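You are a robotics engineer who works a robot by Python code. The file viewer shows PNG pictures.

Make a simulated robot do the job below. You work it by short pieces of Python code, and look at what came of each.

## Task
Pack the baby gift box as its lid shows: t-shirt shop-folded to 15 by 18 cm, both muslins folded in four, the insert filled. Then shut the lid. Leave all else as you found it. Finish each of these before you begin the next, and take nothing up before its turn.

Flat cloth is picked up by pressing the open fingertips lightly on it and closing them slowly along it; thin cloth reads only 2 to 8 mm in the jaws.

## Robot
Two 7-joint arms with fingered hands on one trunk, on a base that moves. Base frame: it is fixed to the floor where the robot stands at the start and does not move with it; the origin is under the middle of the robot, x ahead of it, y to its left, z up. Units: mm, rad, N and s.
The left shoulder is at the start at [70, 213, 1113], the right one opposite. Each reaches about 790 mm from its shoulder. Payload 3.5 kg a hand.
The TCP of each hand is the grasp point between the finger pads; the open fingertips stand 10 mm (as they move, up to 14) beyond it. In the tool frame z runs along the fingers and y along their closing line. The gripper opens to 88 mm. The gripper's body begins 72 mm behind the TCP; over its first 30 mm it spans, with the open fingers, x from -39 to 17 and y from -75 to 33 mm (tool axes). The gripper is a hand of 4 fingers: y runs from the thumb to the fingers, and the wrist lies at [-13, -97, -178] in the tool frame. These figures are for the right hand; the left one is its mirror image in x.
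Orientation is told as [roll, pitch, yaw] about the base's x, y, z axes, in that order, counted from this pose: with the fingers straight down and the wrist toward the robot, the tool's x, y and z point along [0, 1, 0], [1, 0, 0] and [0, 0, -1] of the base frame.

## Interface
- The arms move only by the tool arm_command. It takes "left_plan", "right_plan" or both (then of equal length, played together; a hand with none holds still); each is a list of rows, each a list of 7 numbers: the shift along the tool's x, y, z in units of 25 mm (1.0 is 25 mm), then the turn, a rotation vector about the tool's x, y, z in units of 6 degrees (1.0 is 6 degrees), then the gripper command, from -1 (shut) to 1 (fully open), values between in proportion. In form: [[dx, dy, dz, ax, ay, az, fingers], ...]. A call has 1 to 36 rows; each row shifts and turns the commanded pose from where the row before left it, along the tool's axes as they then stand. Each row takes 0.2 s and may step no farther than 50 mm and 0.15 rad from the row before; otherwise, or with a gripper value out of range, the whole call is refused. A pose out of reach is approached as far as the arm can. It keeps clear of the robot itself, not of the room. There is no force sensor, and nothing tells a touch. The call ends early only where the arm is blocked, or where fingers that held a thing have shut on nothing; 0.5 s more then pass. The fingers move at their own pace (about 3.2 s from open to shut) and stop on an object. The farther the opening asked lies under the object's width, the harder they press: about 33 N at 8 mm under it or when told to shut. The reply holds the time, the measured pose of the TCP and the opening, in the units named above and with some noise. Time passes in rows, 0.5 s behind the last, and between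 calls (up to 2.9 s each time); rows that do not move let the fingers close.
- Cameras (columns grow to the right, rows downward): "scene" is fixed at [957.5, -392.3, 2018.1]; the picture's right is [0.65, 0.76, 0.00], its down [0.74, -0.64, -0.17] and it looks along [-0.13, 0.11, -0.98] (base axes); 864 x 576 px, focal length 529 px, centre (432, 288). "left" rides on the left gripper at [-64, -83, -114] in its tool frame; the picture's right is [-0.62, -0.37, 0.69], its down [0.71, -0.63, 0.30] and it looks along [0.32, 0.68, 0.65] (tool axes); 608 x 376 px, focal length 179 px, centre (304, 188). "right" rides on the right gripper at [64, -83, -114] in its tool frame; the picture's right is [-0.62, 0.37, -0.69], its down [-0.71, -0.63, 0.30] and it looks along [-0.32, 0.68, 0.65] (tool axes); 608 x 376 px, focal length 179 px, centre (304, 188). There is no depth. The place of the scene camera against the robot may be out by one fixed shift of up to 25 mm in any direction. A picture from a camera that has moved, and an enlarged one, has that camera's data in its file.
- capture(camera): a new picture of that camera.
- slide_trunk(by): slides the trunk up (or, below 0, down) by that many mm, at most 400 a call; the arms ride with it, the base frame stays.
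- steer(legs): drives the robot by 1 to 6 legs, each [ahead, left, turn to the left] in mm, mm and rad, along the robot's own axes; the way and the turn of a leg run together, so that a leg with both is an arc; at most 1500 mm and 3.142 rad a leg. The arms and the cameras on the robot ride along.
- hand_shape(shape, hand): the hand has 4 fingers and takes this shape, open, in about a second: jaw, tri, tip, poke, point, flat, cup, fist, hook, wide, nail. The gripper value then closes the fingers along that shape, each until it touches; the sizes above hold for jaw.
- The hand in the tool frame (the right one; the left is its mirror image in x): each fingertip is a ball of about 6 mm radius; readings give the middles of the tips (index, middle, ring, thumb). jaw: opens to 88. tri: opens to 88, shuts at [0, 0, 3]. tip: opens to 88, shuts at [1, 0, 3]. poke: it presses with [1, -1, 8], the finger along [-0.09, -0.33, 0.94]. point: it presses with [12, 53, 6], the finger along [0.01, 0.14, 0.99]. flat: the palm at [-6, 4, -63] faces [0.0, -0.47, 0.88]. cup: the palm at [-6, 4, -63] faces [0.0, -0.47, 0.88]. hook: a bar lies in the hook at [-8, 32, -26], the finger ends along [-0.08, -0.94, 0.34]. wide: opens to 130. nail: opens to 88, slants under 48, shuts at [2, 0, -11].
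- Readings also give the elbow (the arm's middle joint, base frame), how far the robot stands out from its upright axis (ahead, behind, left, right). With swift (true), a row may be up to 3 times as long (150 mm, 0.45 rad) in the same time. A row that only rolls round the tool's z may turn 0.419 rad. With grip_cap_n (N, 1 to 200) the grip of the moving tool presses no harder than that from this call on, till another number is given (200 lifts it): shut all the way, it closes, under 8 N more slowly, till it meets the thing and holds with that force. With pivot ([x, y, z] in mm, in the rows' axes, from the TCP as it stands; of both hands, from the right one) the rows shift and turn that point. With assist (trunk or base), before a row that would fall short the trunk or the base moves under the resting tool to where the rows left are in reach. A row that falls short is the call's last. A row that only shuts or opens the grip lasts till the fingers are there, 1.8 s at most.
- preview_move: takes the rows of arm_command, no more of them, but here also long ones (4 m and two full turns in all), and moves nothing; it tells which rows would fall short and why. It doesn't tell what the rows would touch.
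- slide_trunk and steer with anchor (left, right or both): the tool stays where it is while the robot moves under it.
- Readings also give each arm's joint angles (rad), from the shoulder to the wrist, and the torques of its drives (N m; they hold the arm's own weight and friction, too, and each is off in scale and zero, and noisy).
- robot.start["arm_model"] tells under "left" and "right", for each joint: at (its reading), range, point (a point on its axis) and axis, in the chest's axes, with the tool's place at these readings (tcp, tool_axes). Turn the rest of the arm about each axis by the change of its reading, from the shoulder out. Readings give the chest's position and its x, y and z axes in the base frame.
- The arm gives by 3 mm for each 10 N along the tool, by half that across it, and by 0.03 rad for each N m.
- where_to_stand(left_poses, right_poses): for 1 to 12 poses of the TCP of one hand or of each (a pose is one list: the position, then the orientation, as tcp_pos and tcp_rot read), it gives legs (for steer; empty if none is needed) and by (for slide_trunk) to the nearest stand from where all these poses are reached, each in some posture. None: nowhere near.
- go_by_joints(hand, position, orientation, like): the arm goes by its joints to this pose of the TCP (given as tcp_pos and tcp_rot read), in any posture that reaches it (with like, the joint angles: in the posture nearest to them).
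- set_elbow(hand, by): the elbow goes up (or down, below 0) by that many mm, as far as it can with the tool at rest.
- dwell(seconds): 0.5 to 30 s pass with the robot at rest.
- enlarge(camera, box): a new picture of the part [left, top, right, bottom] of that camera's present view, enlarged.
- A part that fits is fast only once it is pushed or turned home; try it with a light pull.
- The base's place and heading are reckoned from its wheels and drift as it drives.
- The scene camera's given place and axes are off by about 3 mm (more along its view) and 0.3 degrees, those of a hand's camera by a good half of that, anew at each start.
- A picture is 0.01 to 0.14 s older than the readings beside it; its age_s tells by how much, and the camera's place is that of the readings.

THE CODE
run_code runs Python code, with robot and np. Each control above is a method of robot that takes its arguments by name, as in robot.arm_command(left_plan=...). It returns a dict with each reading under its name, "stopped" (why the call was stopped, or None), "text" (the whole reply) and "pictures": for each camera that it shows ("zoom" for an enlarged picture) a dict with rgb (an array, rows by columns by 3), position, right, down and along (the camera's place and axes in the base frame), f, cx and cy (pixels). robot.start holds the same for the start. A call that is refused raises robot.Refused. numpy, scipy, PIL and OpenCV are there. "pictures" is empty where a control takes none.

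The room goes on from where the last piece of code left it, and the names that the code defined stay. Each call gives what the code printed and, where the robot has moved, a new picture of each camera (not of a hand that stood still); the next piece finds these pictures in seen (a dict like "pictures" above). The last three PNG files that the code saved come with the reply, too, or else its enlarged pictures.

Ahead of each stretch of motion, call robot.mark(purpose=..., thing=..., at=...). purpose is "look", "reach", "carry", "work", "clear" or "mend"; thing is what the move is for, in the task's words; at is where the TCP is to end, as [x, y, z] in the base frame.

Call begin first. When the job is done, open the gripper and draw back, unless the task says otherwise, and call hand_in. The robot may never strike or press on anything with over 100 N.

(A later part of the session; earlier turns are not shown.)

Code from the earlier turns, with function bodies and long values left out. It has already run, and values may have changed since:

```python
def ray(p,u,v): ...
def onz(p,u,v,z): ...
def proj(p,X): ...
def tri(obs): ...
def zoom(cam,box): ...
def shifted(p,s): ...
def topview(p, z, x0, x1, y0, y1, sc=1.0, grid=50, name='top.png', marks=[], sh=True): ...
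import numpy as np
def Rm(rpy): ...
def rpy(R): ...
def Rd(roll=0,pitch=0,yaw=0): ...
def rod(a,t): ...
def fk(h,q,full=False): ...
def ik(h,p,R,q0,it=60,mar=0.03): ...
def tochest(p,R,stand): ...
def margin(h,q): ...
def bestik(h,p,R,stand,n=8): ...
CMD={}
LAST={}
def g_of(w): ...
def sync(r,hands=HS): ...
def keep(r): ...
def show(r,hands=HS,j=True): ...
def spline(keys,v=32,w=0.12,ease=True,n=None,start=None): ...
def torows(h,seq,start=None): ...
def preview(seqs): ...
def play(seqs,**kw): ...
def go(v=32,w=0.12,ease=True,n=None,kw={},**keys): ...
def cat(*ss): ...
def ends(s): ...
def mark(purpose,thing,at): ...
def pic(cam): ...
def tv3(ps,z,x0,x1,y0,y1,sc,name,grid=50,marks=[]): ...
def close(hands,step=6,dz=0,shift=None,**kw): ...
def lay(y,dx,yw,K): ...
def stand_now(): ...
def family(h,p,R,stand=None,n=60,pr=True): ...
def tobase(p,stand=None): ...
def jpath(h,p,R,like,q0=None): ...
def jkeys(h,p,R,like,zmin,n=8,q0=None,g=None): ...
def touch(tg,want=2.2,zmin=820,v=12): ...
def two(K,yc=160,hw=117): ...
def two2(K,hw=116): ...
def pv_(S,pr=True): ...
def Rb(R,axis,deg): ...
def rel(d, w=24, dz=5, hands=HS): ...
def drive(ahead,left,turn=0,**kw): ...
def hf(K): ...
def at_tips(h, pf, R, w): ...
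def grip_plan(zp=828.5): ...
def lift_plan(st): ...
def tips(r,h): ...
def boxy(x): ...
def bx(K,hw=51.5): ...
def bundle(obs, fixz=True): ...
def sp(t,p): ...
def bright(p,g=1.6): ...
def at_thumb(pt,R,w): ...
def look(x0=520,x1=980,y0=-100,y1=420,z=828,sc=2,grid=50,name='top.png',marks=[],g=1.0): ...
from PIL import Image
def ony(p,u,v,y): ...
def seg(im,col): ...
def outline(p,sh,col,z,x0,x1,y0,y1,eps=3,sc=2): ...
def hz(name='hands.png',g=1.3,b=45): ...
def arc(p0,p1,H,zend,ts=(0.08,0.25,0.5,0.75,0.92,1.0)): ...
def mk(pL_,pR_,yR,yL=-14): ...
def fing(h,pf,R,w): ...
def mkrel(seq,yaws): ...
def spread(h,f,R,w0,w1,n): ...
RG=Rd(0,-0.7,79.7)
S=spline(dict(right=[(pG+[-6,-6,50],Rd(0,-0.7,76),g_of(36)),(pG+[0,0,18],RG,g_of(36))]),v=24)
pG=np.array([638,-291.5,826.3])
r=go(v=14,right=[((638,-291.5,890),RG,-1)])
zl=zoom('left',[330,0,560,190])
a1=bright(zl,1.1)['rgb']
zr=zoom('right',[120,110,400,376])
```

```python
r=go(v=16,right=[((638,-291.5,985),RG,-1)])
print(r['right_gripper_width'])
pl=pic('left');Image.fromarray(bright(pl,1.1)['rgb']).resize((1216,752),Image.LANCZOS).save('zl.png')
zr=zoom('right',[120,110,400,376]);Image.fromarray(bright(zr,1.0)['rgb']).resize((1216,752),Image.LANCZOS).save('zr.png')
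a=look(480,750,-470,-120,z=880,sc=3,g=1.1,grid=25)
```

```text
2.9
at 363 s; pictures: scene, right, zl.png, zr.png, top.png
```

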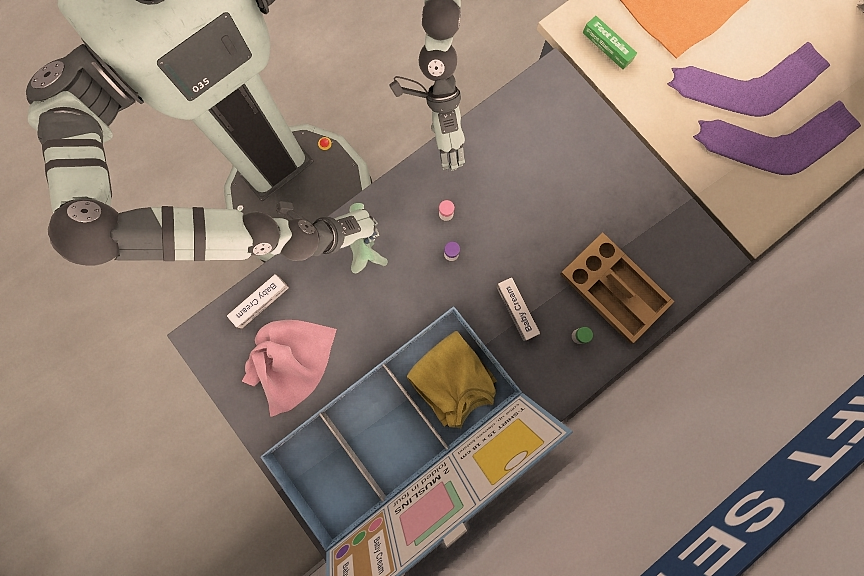

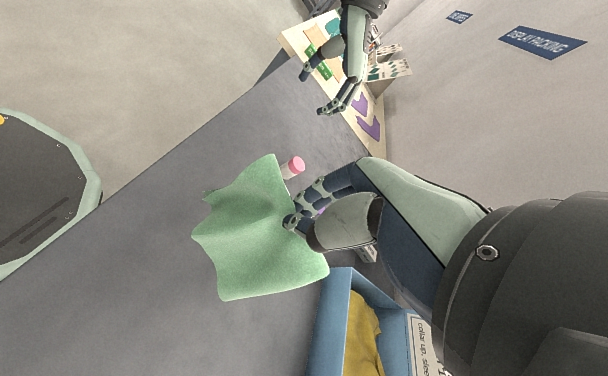

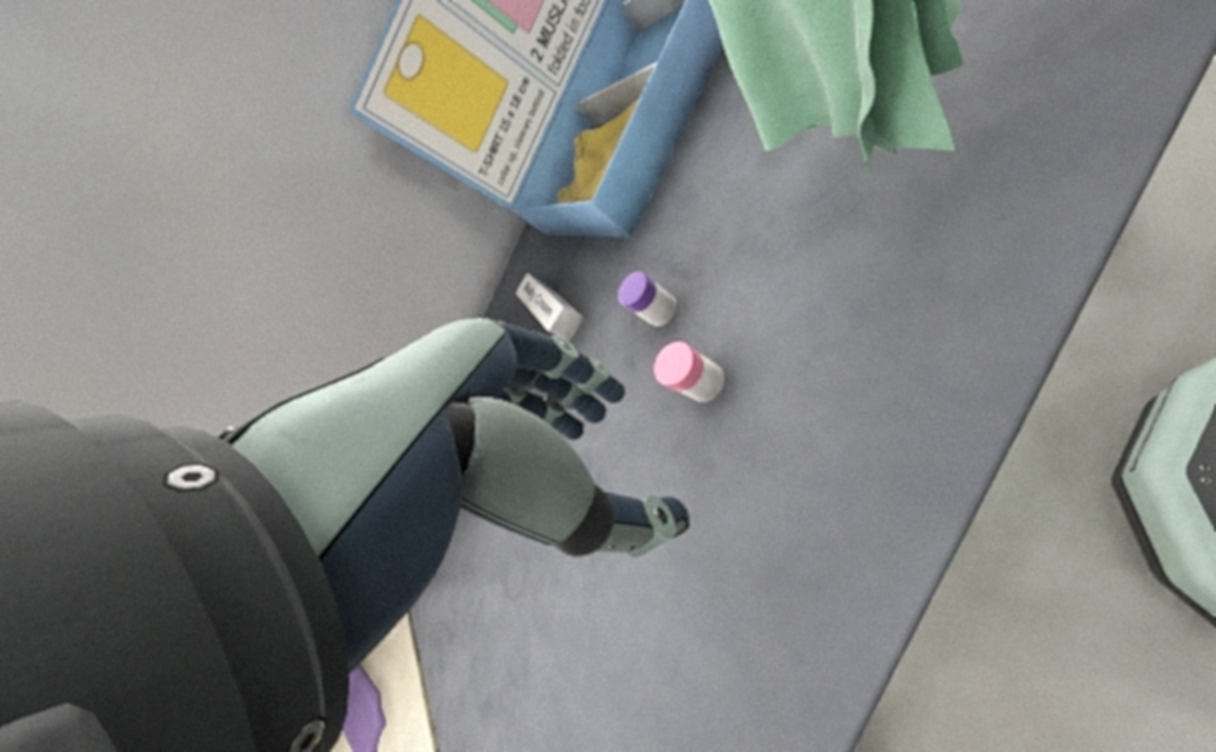

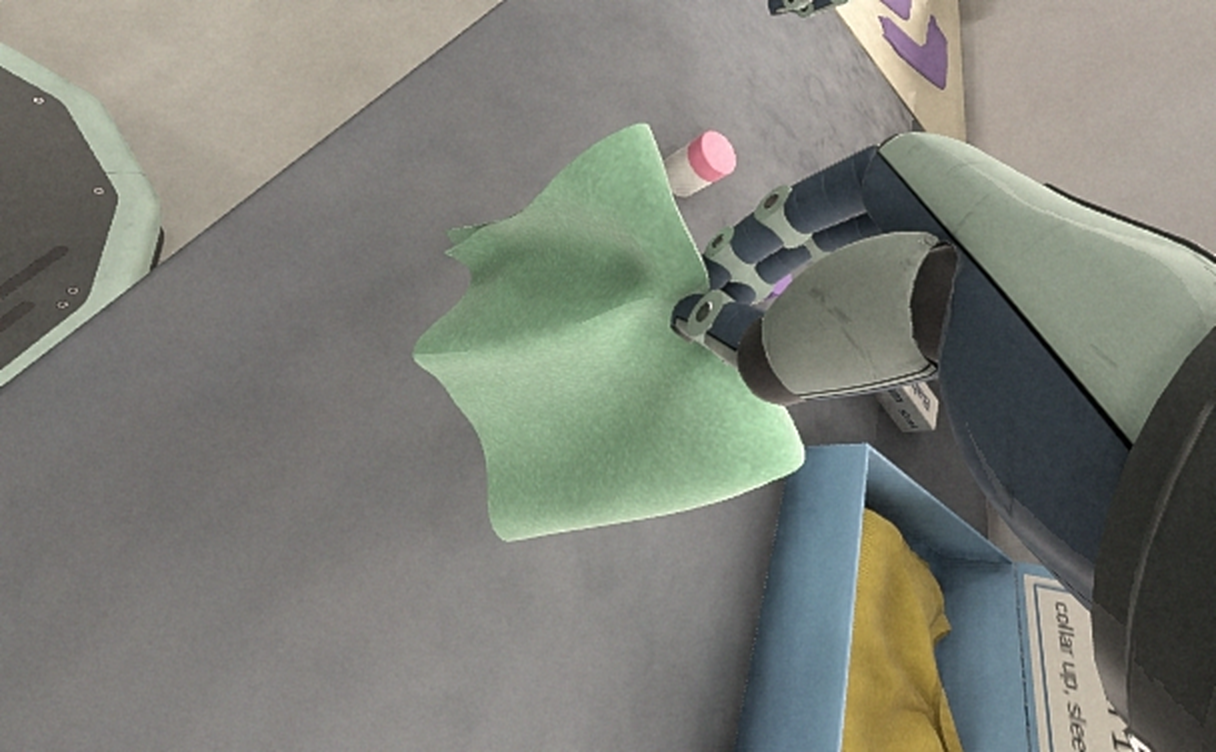

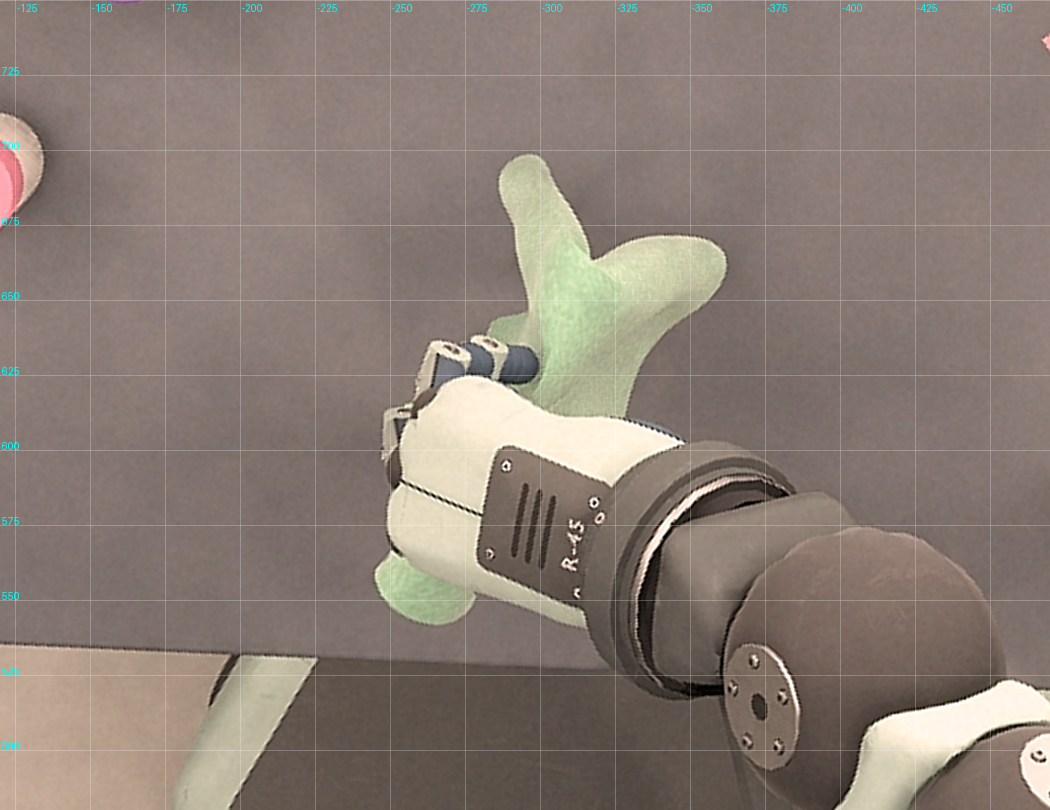

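```python
S=spline(dict(right=[((625,-400,1003),Rd(0,0,42),-1),((600,-512,1008),Rd(0,0,-2.6),-1)]),v=26,w=0.12)
if pv_(S):
    mark('carry','green muslin',[1030,-519,845])
    r=play(S)
    r=drive(200,0,0)
    print(r['right_joint angles'])
    pr=pic('right');pl=pic('left')
    zr=zoom('right',[120,110,400,376]);Image.fromarray(bright(zr,1.0)['rgb']).resize((1216,752),Image.LANCZOS).save('zr.png')
    tv3([(pr,False),(pic('scene'),True)],889,780,1120,-700,-400,2.2,'tv.png',25)
```

```text
14 rows: every row is in reach
t 369.5 stopped None base [344.1, -308.2, -0.009] chest z 1211.2
  left [805.  -40.7 963.5] [  0.    0.  -24.9] w 51.7 err [0. 0. 0.] 0.0
  right [ 795.6 -512.6 1006.9] [-0.1  0.  -2.4] w 3.1 err [0. 0. 0.] 0.0
[2.332, 0.735, 0.78, 2.323, 0.974, 0.4, -0.112]
at 372 s; pictures: scene, right, left, zr.png, tv.png
```

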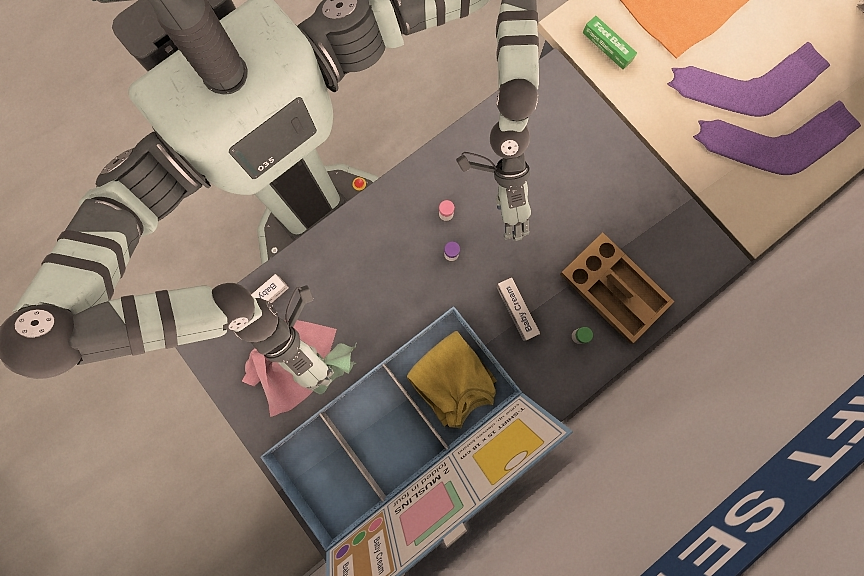

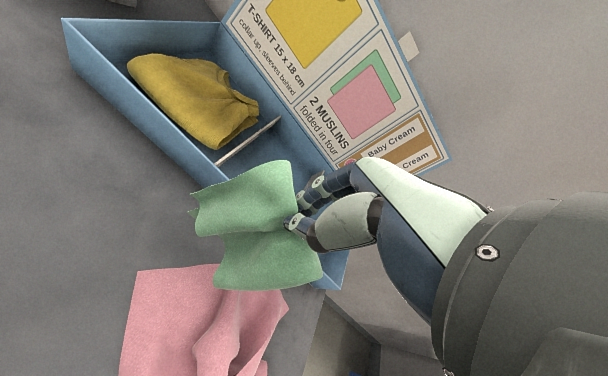

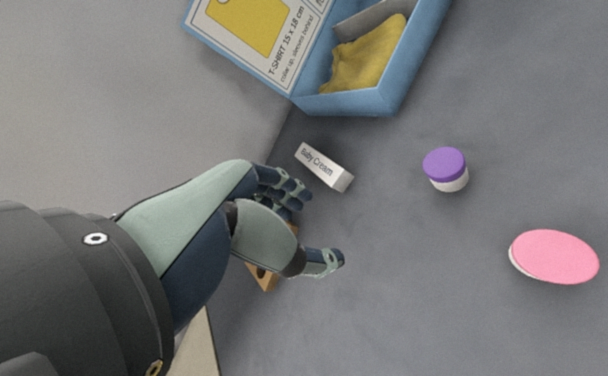

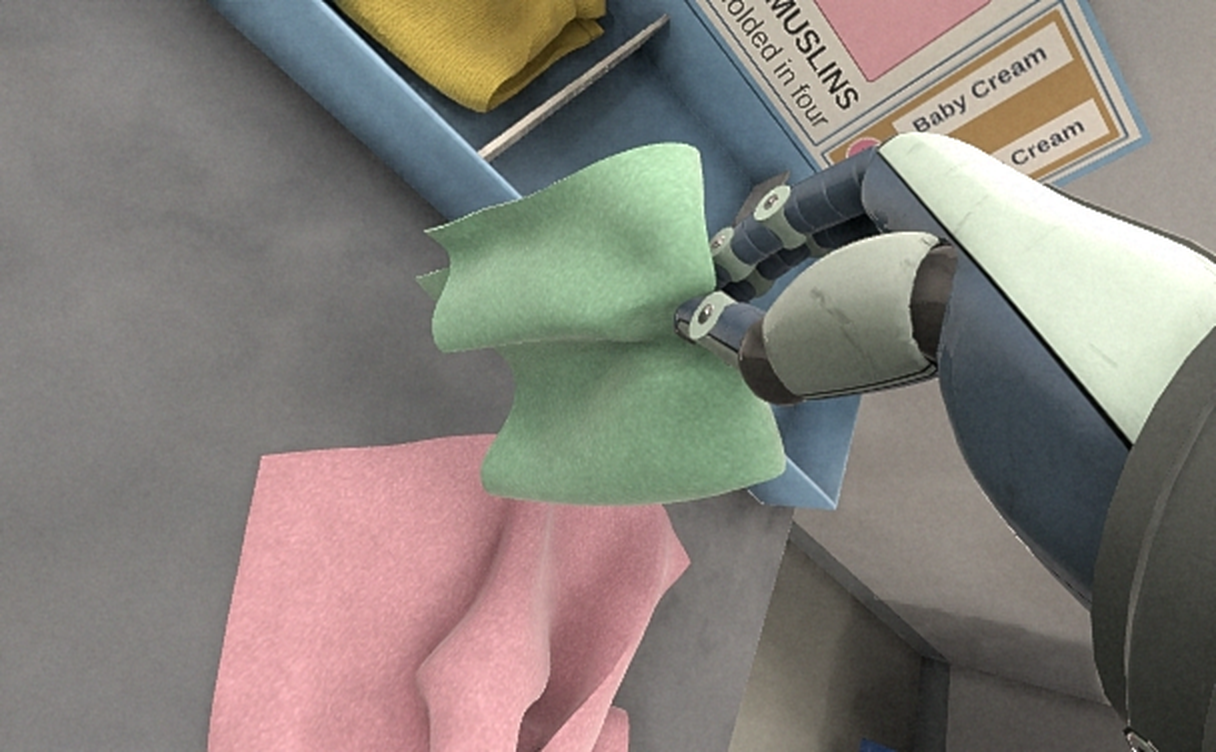

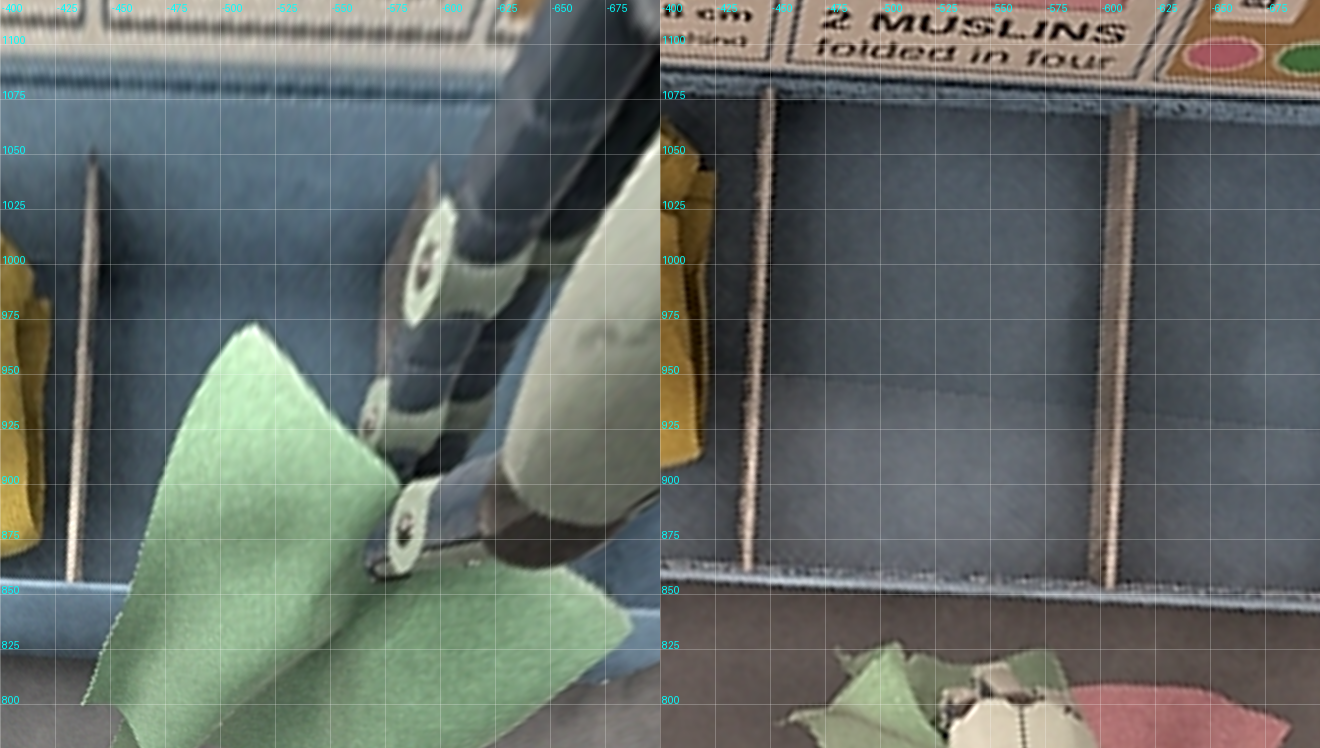

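```python
Rb0=lambda p:Rd(0,p,-2.6)
S=spline(dict(right=[((835,-511,972),Rb0(-4),-1),((878,-513,935),Rb0(-12),-1),((925,-515,905),Rb0(-20),-1),((950,-516,893),Rb0(-22),-1)]),v=16)
T=spline(dict(right=[((1000,-518,870),Rb0(-22),-1),((1035,-520,846),Rb0(-22),-1)]),v=16,start=ends(S))
if pv_(cat(S,T)):
    r=play(S)
    print(r['right_gripper_width'])
    zr=zoom('right',[100,90,400,376]);Image.fromarray(bright(zr,1.0)['rgb']).resize((1216,752),Image.LANCZOS).save('zr.png')
    a=look(780,1100,-680,-400,z=870,sc=3,g=1.3,grid=25)
```

```text
22 rows: every row is in reach
3.1
at 376 s; pictures: scene, right, zr.png, top.png
```

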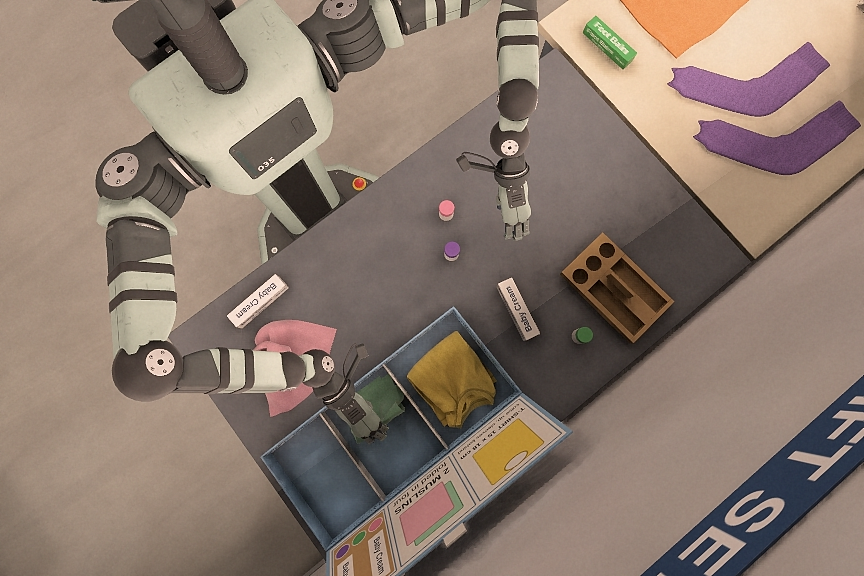

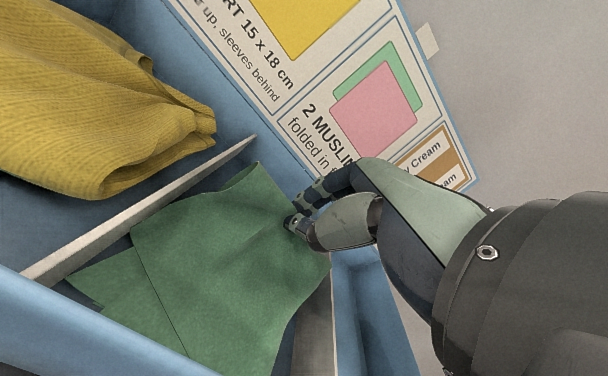

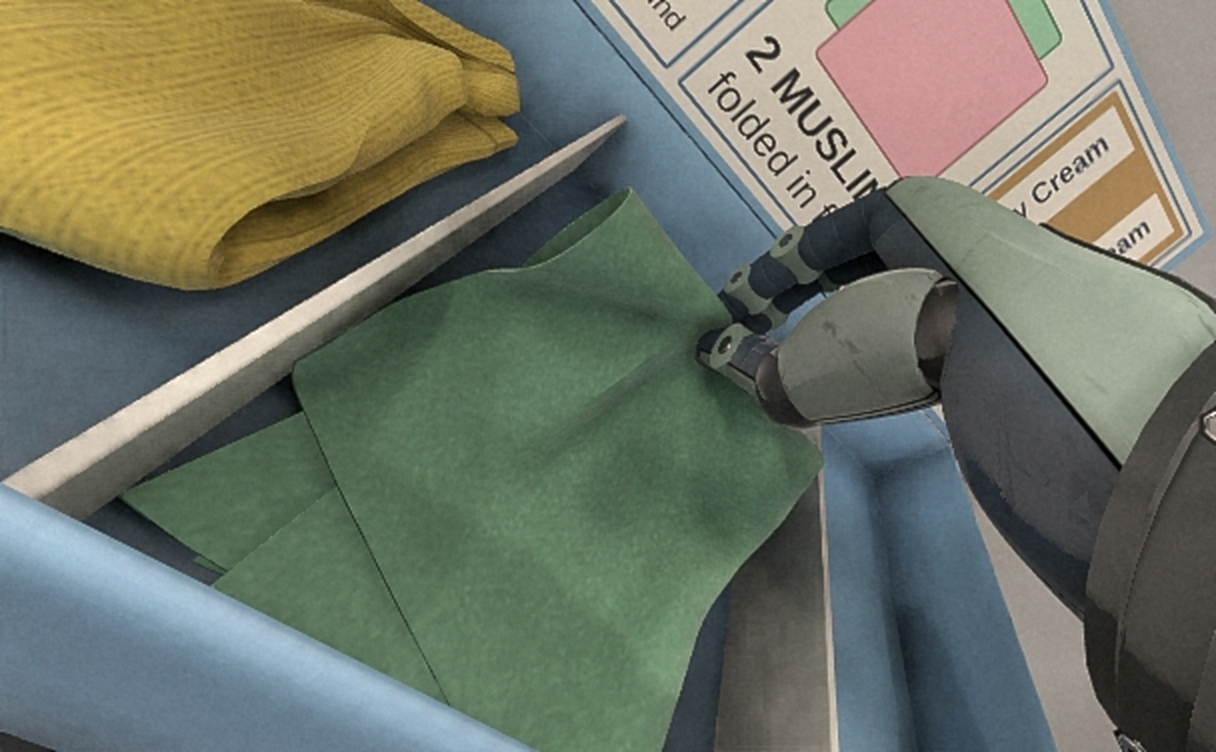

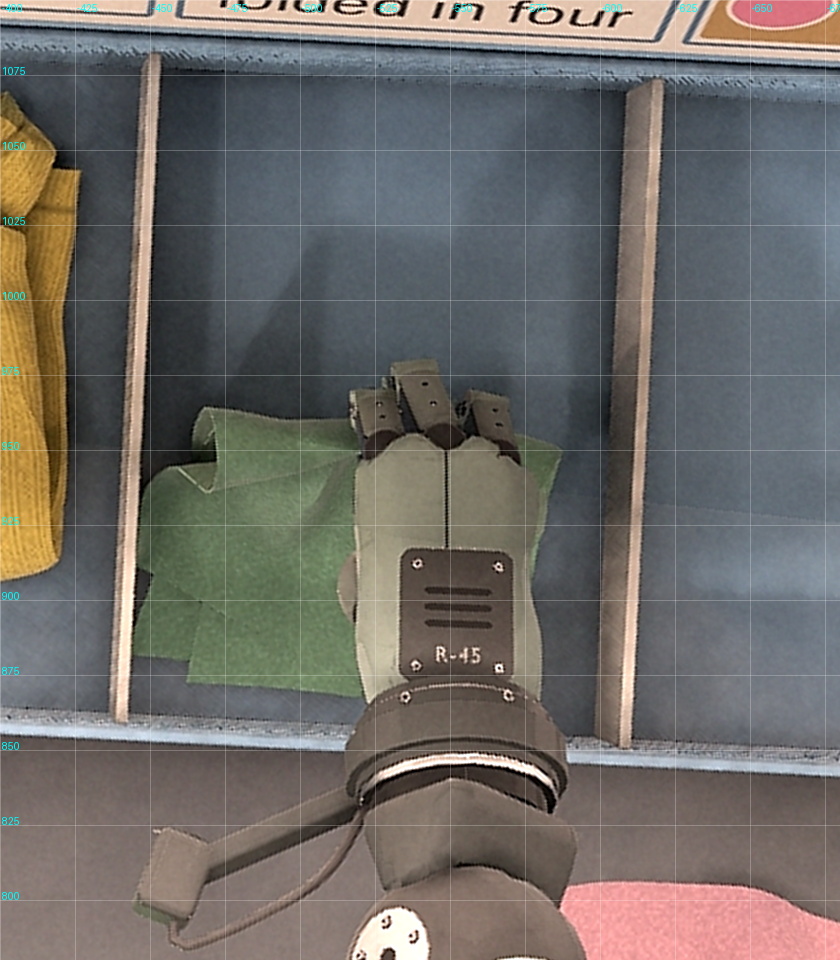

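```python
T=spline(dict(right=[((995,-526,870),Rb0(-24),-1),((1026,-529,845),Rb0(-26),-1)]),v=14)
if pv_(T):
    r=play(T)
    print(r['right_gripper_width'],r['right_tcp_pos'])
    zr=zoom('right',[60,90,400,376]);Image.fromarray(bright(zr,1.3)['rgb']).resize((1216,752),Image.LANCZOS).save('zr.png')
    a=look(840,1100,-640,-420,z=835,sc=4,g=1.5,grid=25)
```

```text
9 rows: every row is in reach
3.1 [1025.1, -528.6, 846.0]
at 378 s; pictures: scene, right, zr.png, top.png
```

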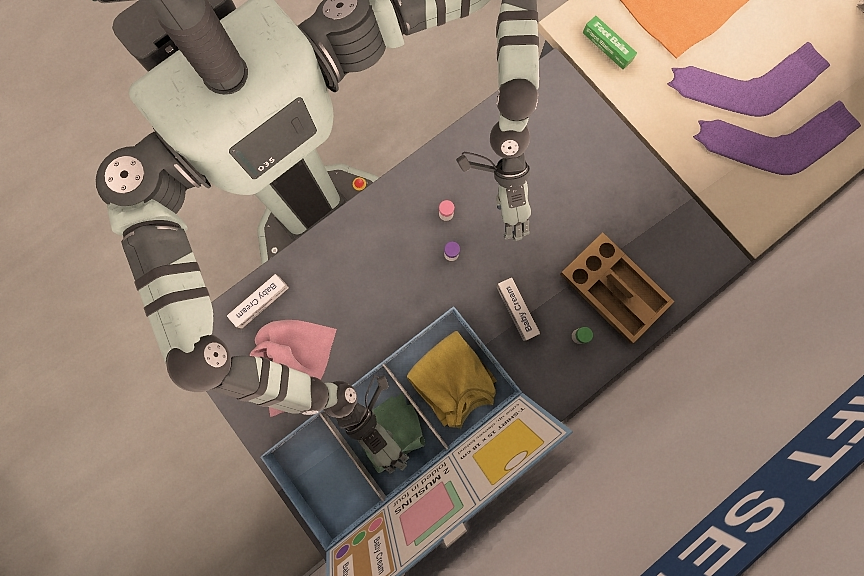

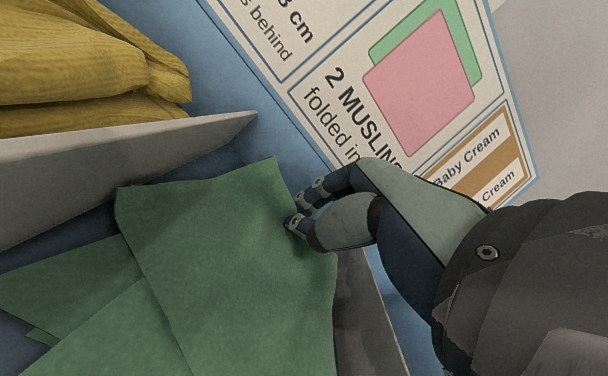

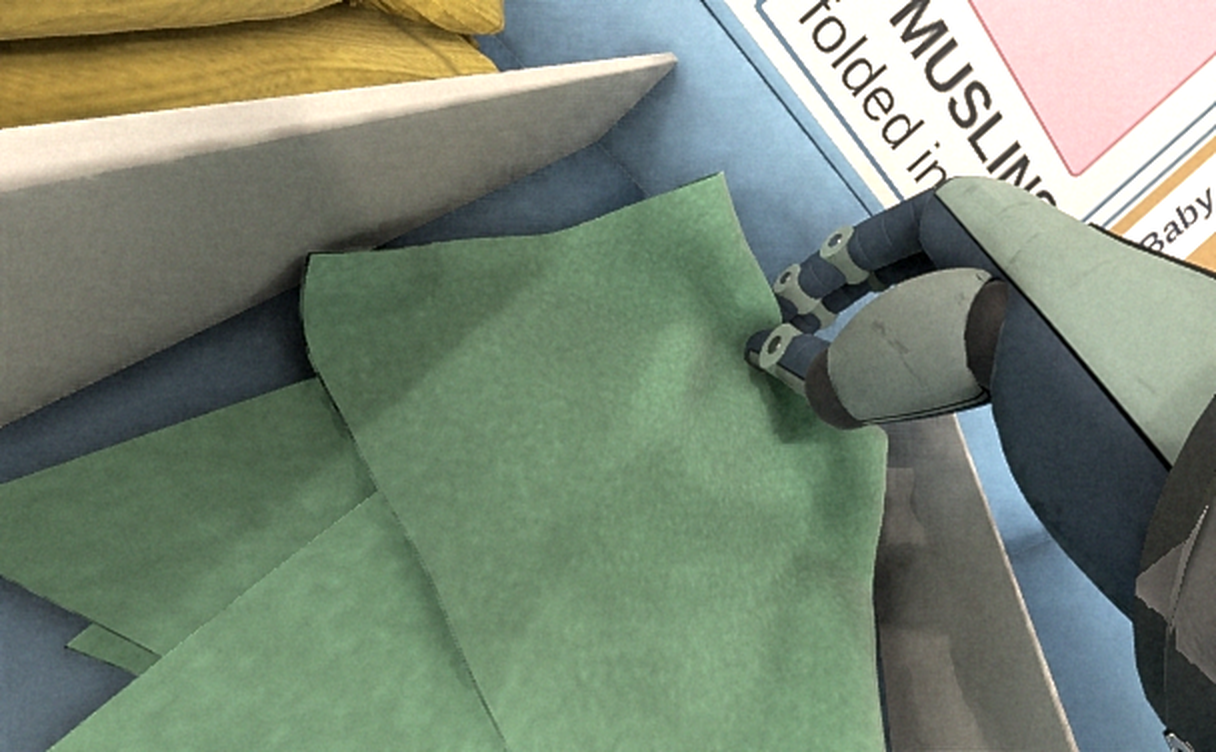

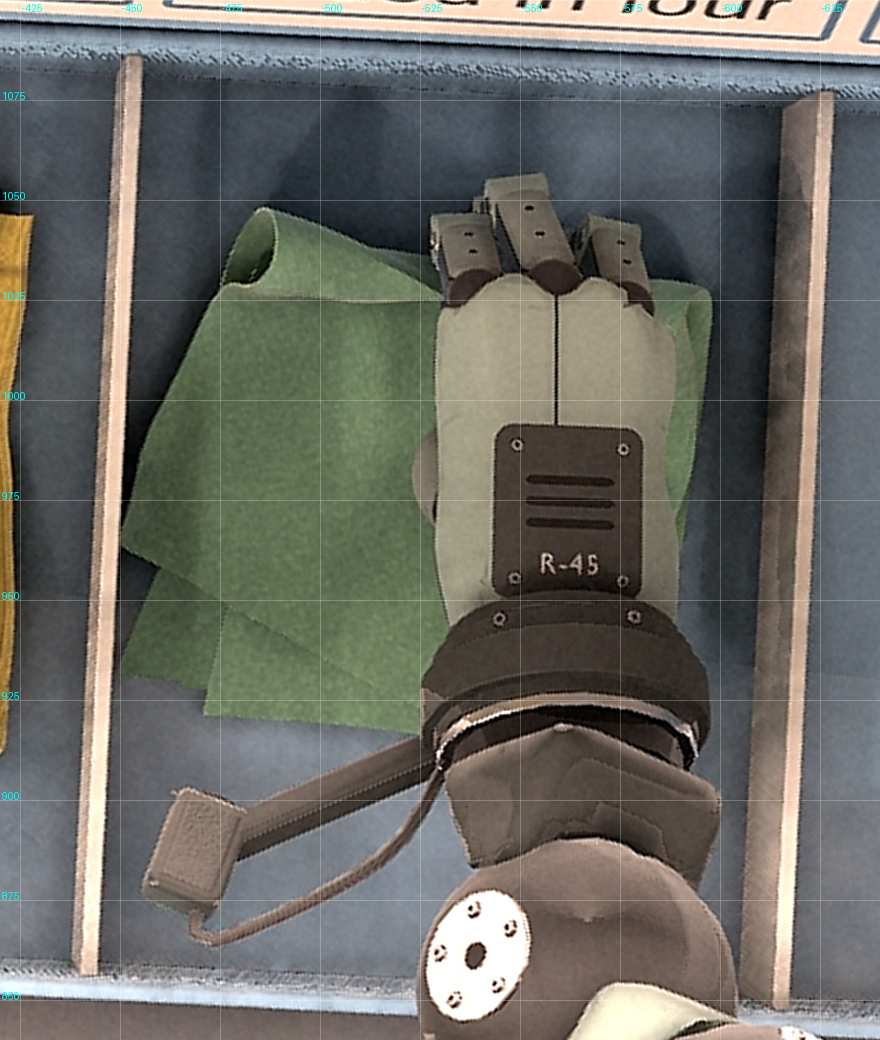

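```python
p0=CMD['right'][0]
print('corner',tri([(zr,310/2,252/2),(a,*proj(a,[963,-450,835]))]) if False else '')
S=dict(right=[(p0+[1,0,0],Rb0(-26),g_of(9)),(p0+[3,0,1],Rb0(-25),g_of(16)),(p0+[6,0,3],Rb0(-24),g_of(22)),(p0+[8,0,8],Rb0(-23),g_of(24))])
T=spline(dict(right=[(p0+[2,0,45],Rb0(-20),g_of(24)),((955,-535,935),Rb0(-8),g_of(26))]),v=26,start=ends(S))
if pv_(cat(S,T)):
    mark('clear','green muslin',[955,-535,935])
    r=play(cat(S,T))
    zr=zoom('right',[170,90,400,300]);Image.fromarray(bright(zr,1.5)['rgb']).resize((1216,752),Image.LANCZOS).save('zr.png')
    a=look(840,1100,-640,-420,z=835,sc=4,g=1.5,grid=25)
    topview(bright(zr,1.5),833,840,1100,-640,-420,4,25,'tv.png',[],False)
```

```text
corner 
11 rows: every row is in reach
at 382 s; pictures: scene, right, zr.png, top.png, tv.png
```

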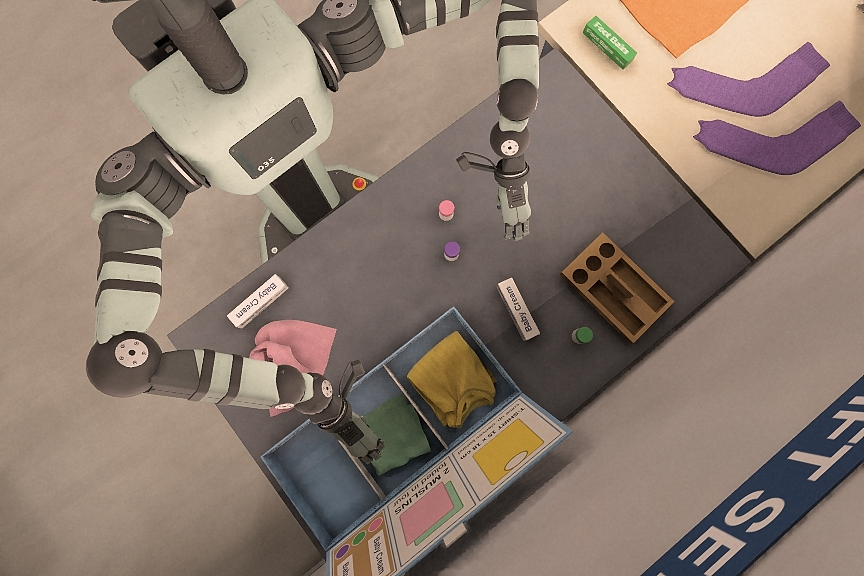

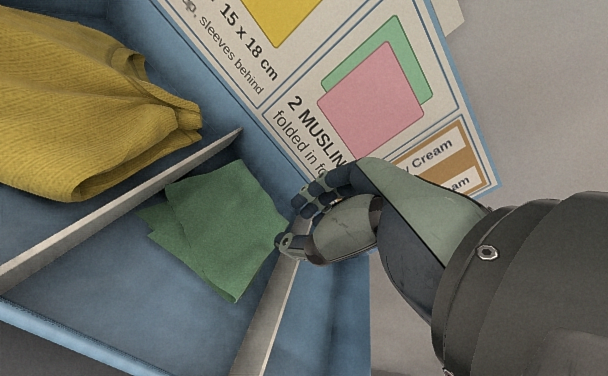

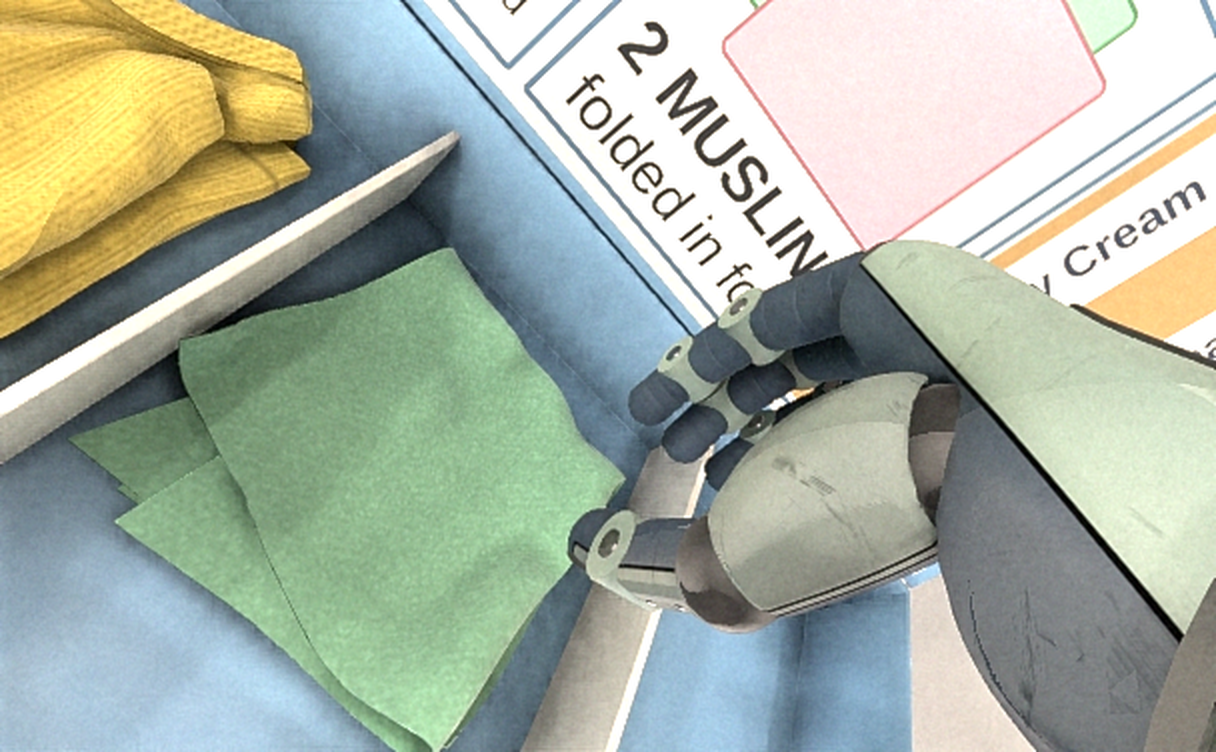

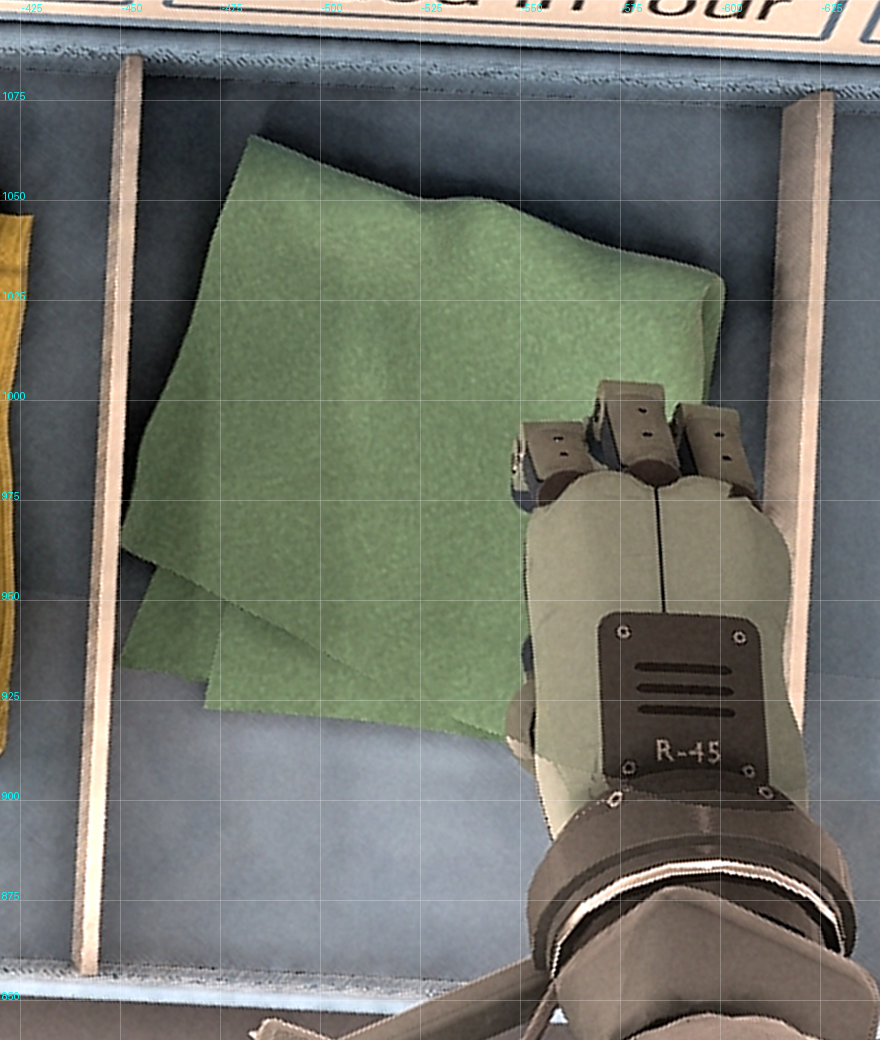

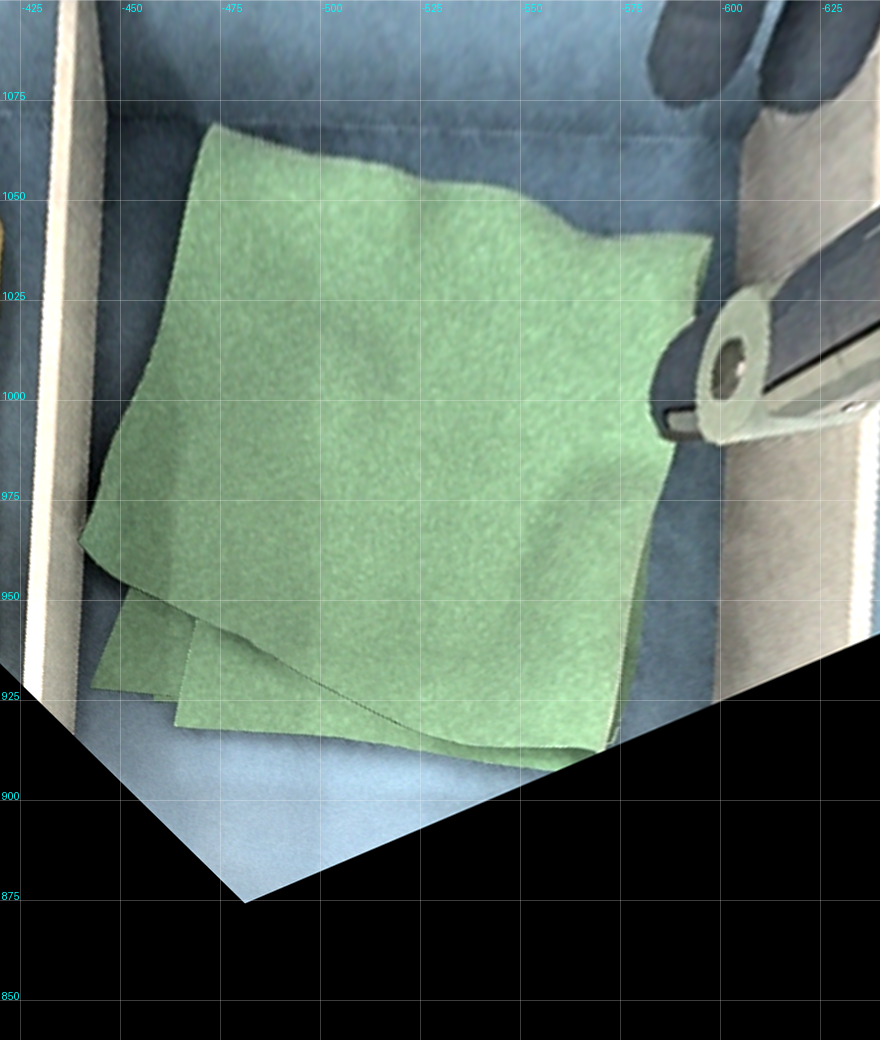

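```python
Rk=Rd(0,-0.5,-2.6)
q=np.array([976,-471,844.])
S=spline(dict(right=[((968,-485,895),Rd(0,-3,-2.6),g_of(14)),(q+[0,0,10],Rk,g_of(12)),(q,Rk,g_of(12))]),v=20)
if pv_(S):
    mark('mend','green muslin',q.tolist())
    r=play(S)
    print(r['right_tcp_pos'],tips(r,'right'))
    r=go(v=6,right=[(q-[0,0,4.5],Rk,g_of(12))])
    print(r['right_tcp_pos'],tips(r,'right'))
    zr=zoom('right',[170,130,380,340]);Image.fromarray(bright(zr,1.6)['rgb']).resize((1216,752),Image.LANCZOS).save('zr.png')
    a=look(840,1100,-640,-420,z=835,sc=4,g=1.5,grid=25)
```

```text
8 rows: every row is in reach
[975.5, -471.6, 844.8] [[ 987.9 -466.8  840.6]
 [ 987.6 -481.6  841.9]
 [ 987.5 -495.1  843.8]
 [ 962.5 -470.8  842.4]]
[975.9, -471.8, 840.9] [[ 988.3 -467.   836.7]
 [ 988.  -481.8  838. ]
 [ 987.9 -495.3  839.9]
 [ 962.9 -471.   838.5]]
at 385 s; pictures: scene, right, zr.png, top.png
```

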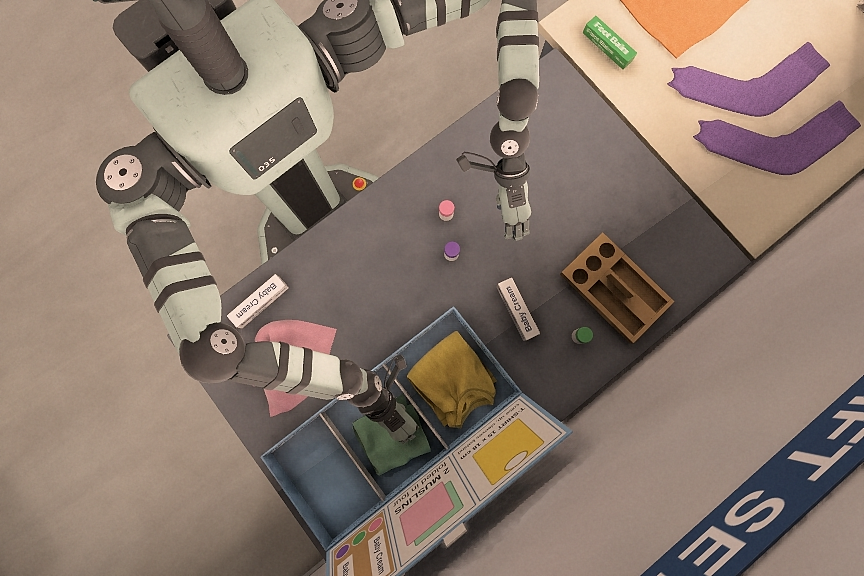

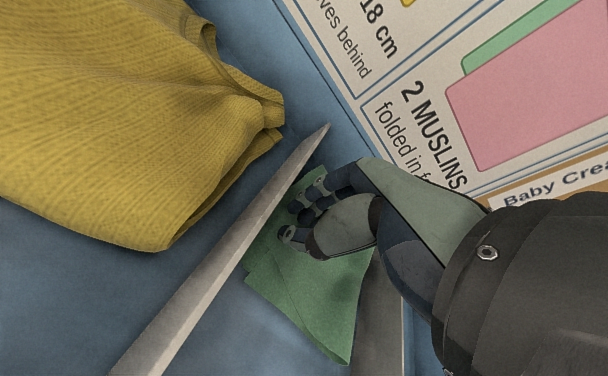

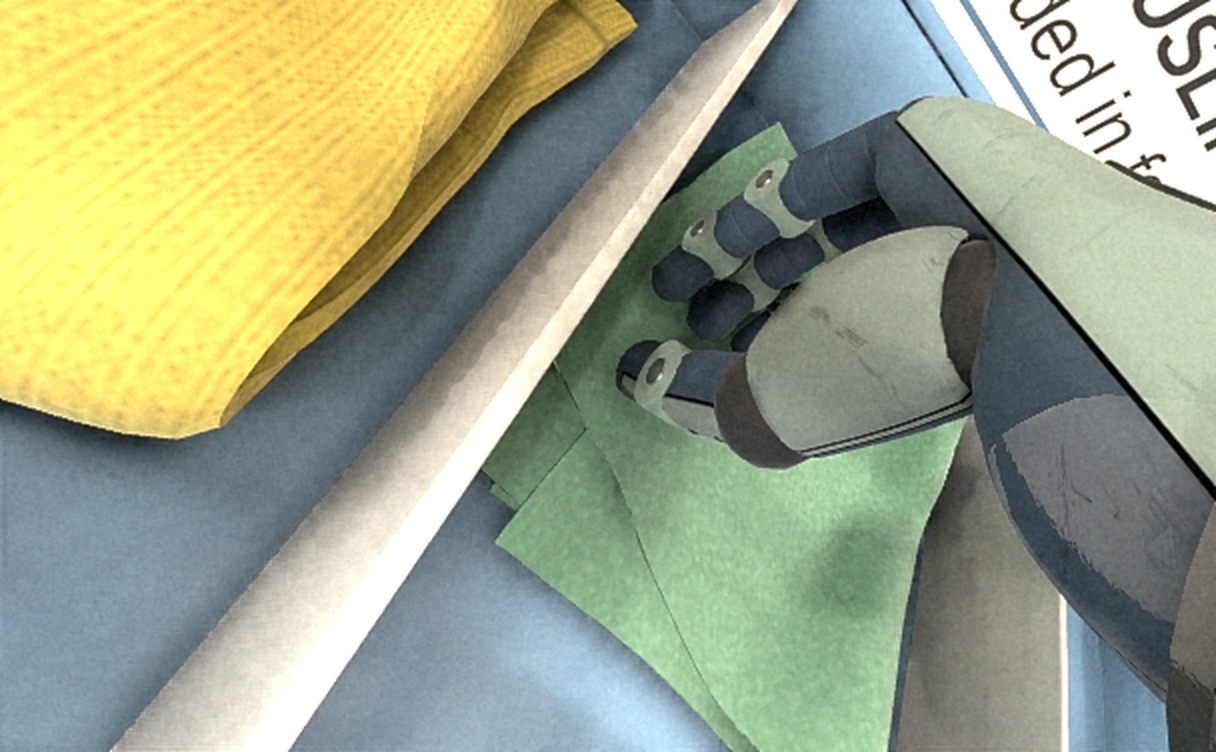

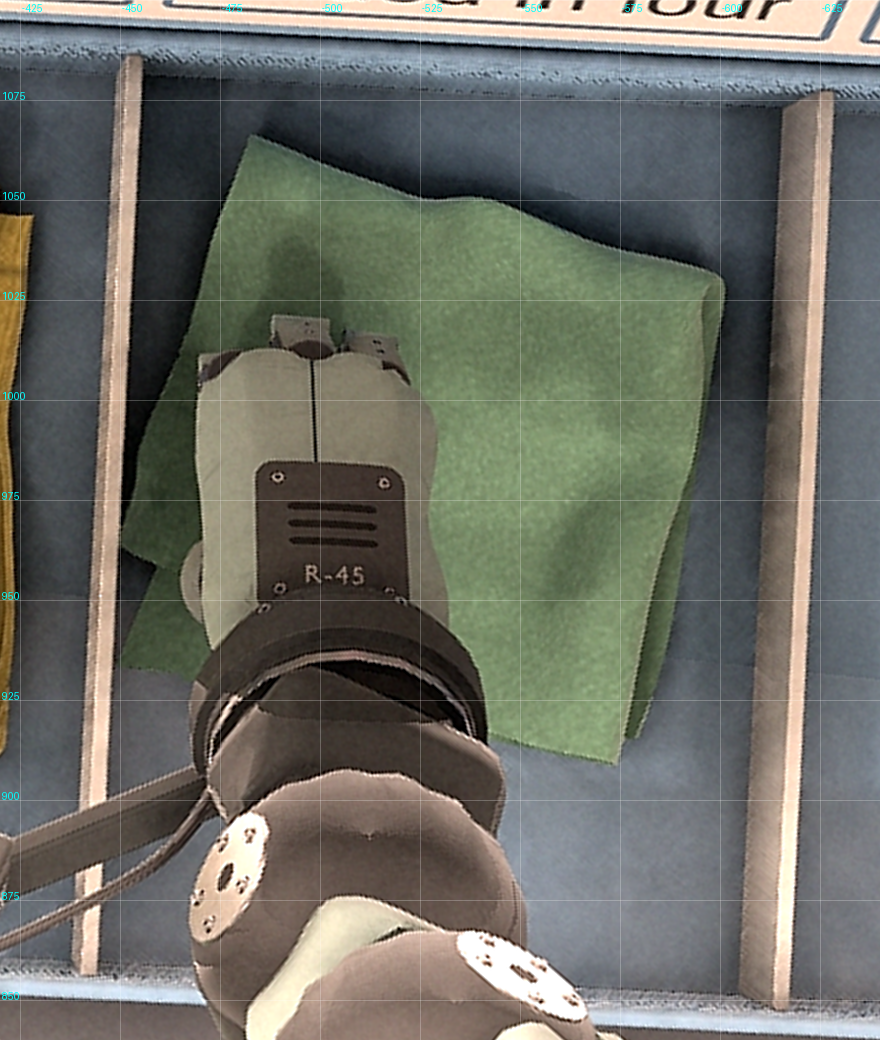

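```python
def tv_r(name='tv.png',z=832,box=[170,130,380,340],g=1.6):
    zr=zoom('right',box);topview(bright(zr,g),z,880,1080,-620,-420,5,25,name,[tuple(x[:2]) for x in tips(LAST,'right')],False);return zr
tv_r('tv0.png')
p1=CMD['right'][0]+np.array([-13,-5,-0.7])
r=go(v=5,right=[(p1,Rk,g_of(12))])
print(r['right_tcp_pos'],CMD['right'][0])
tv_r()
a=look(840,1100,-640,-420,z=835,sc=4,g=1.5,grid=25)
```

```text
[962.7, -475.7, 840.1] [ 963.  -476.   838.8]
at 387 s; pictures: scene, right, tv0.png, tv.png, top.png
```

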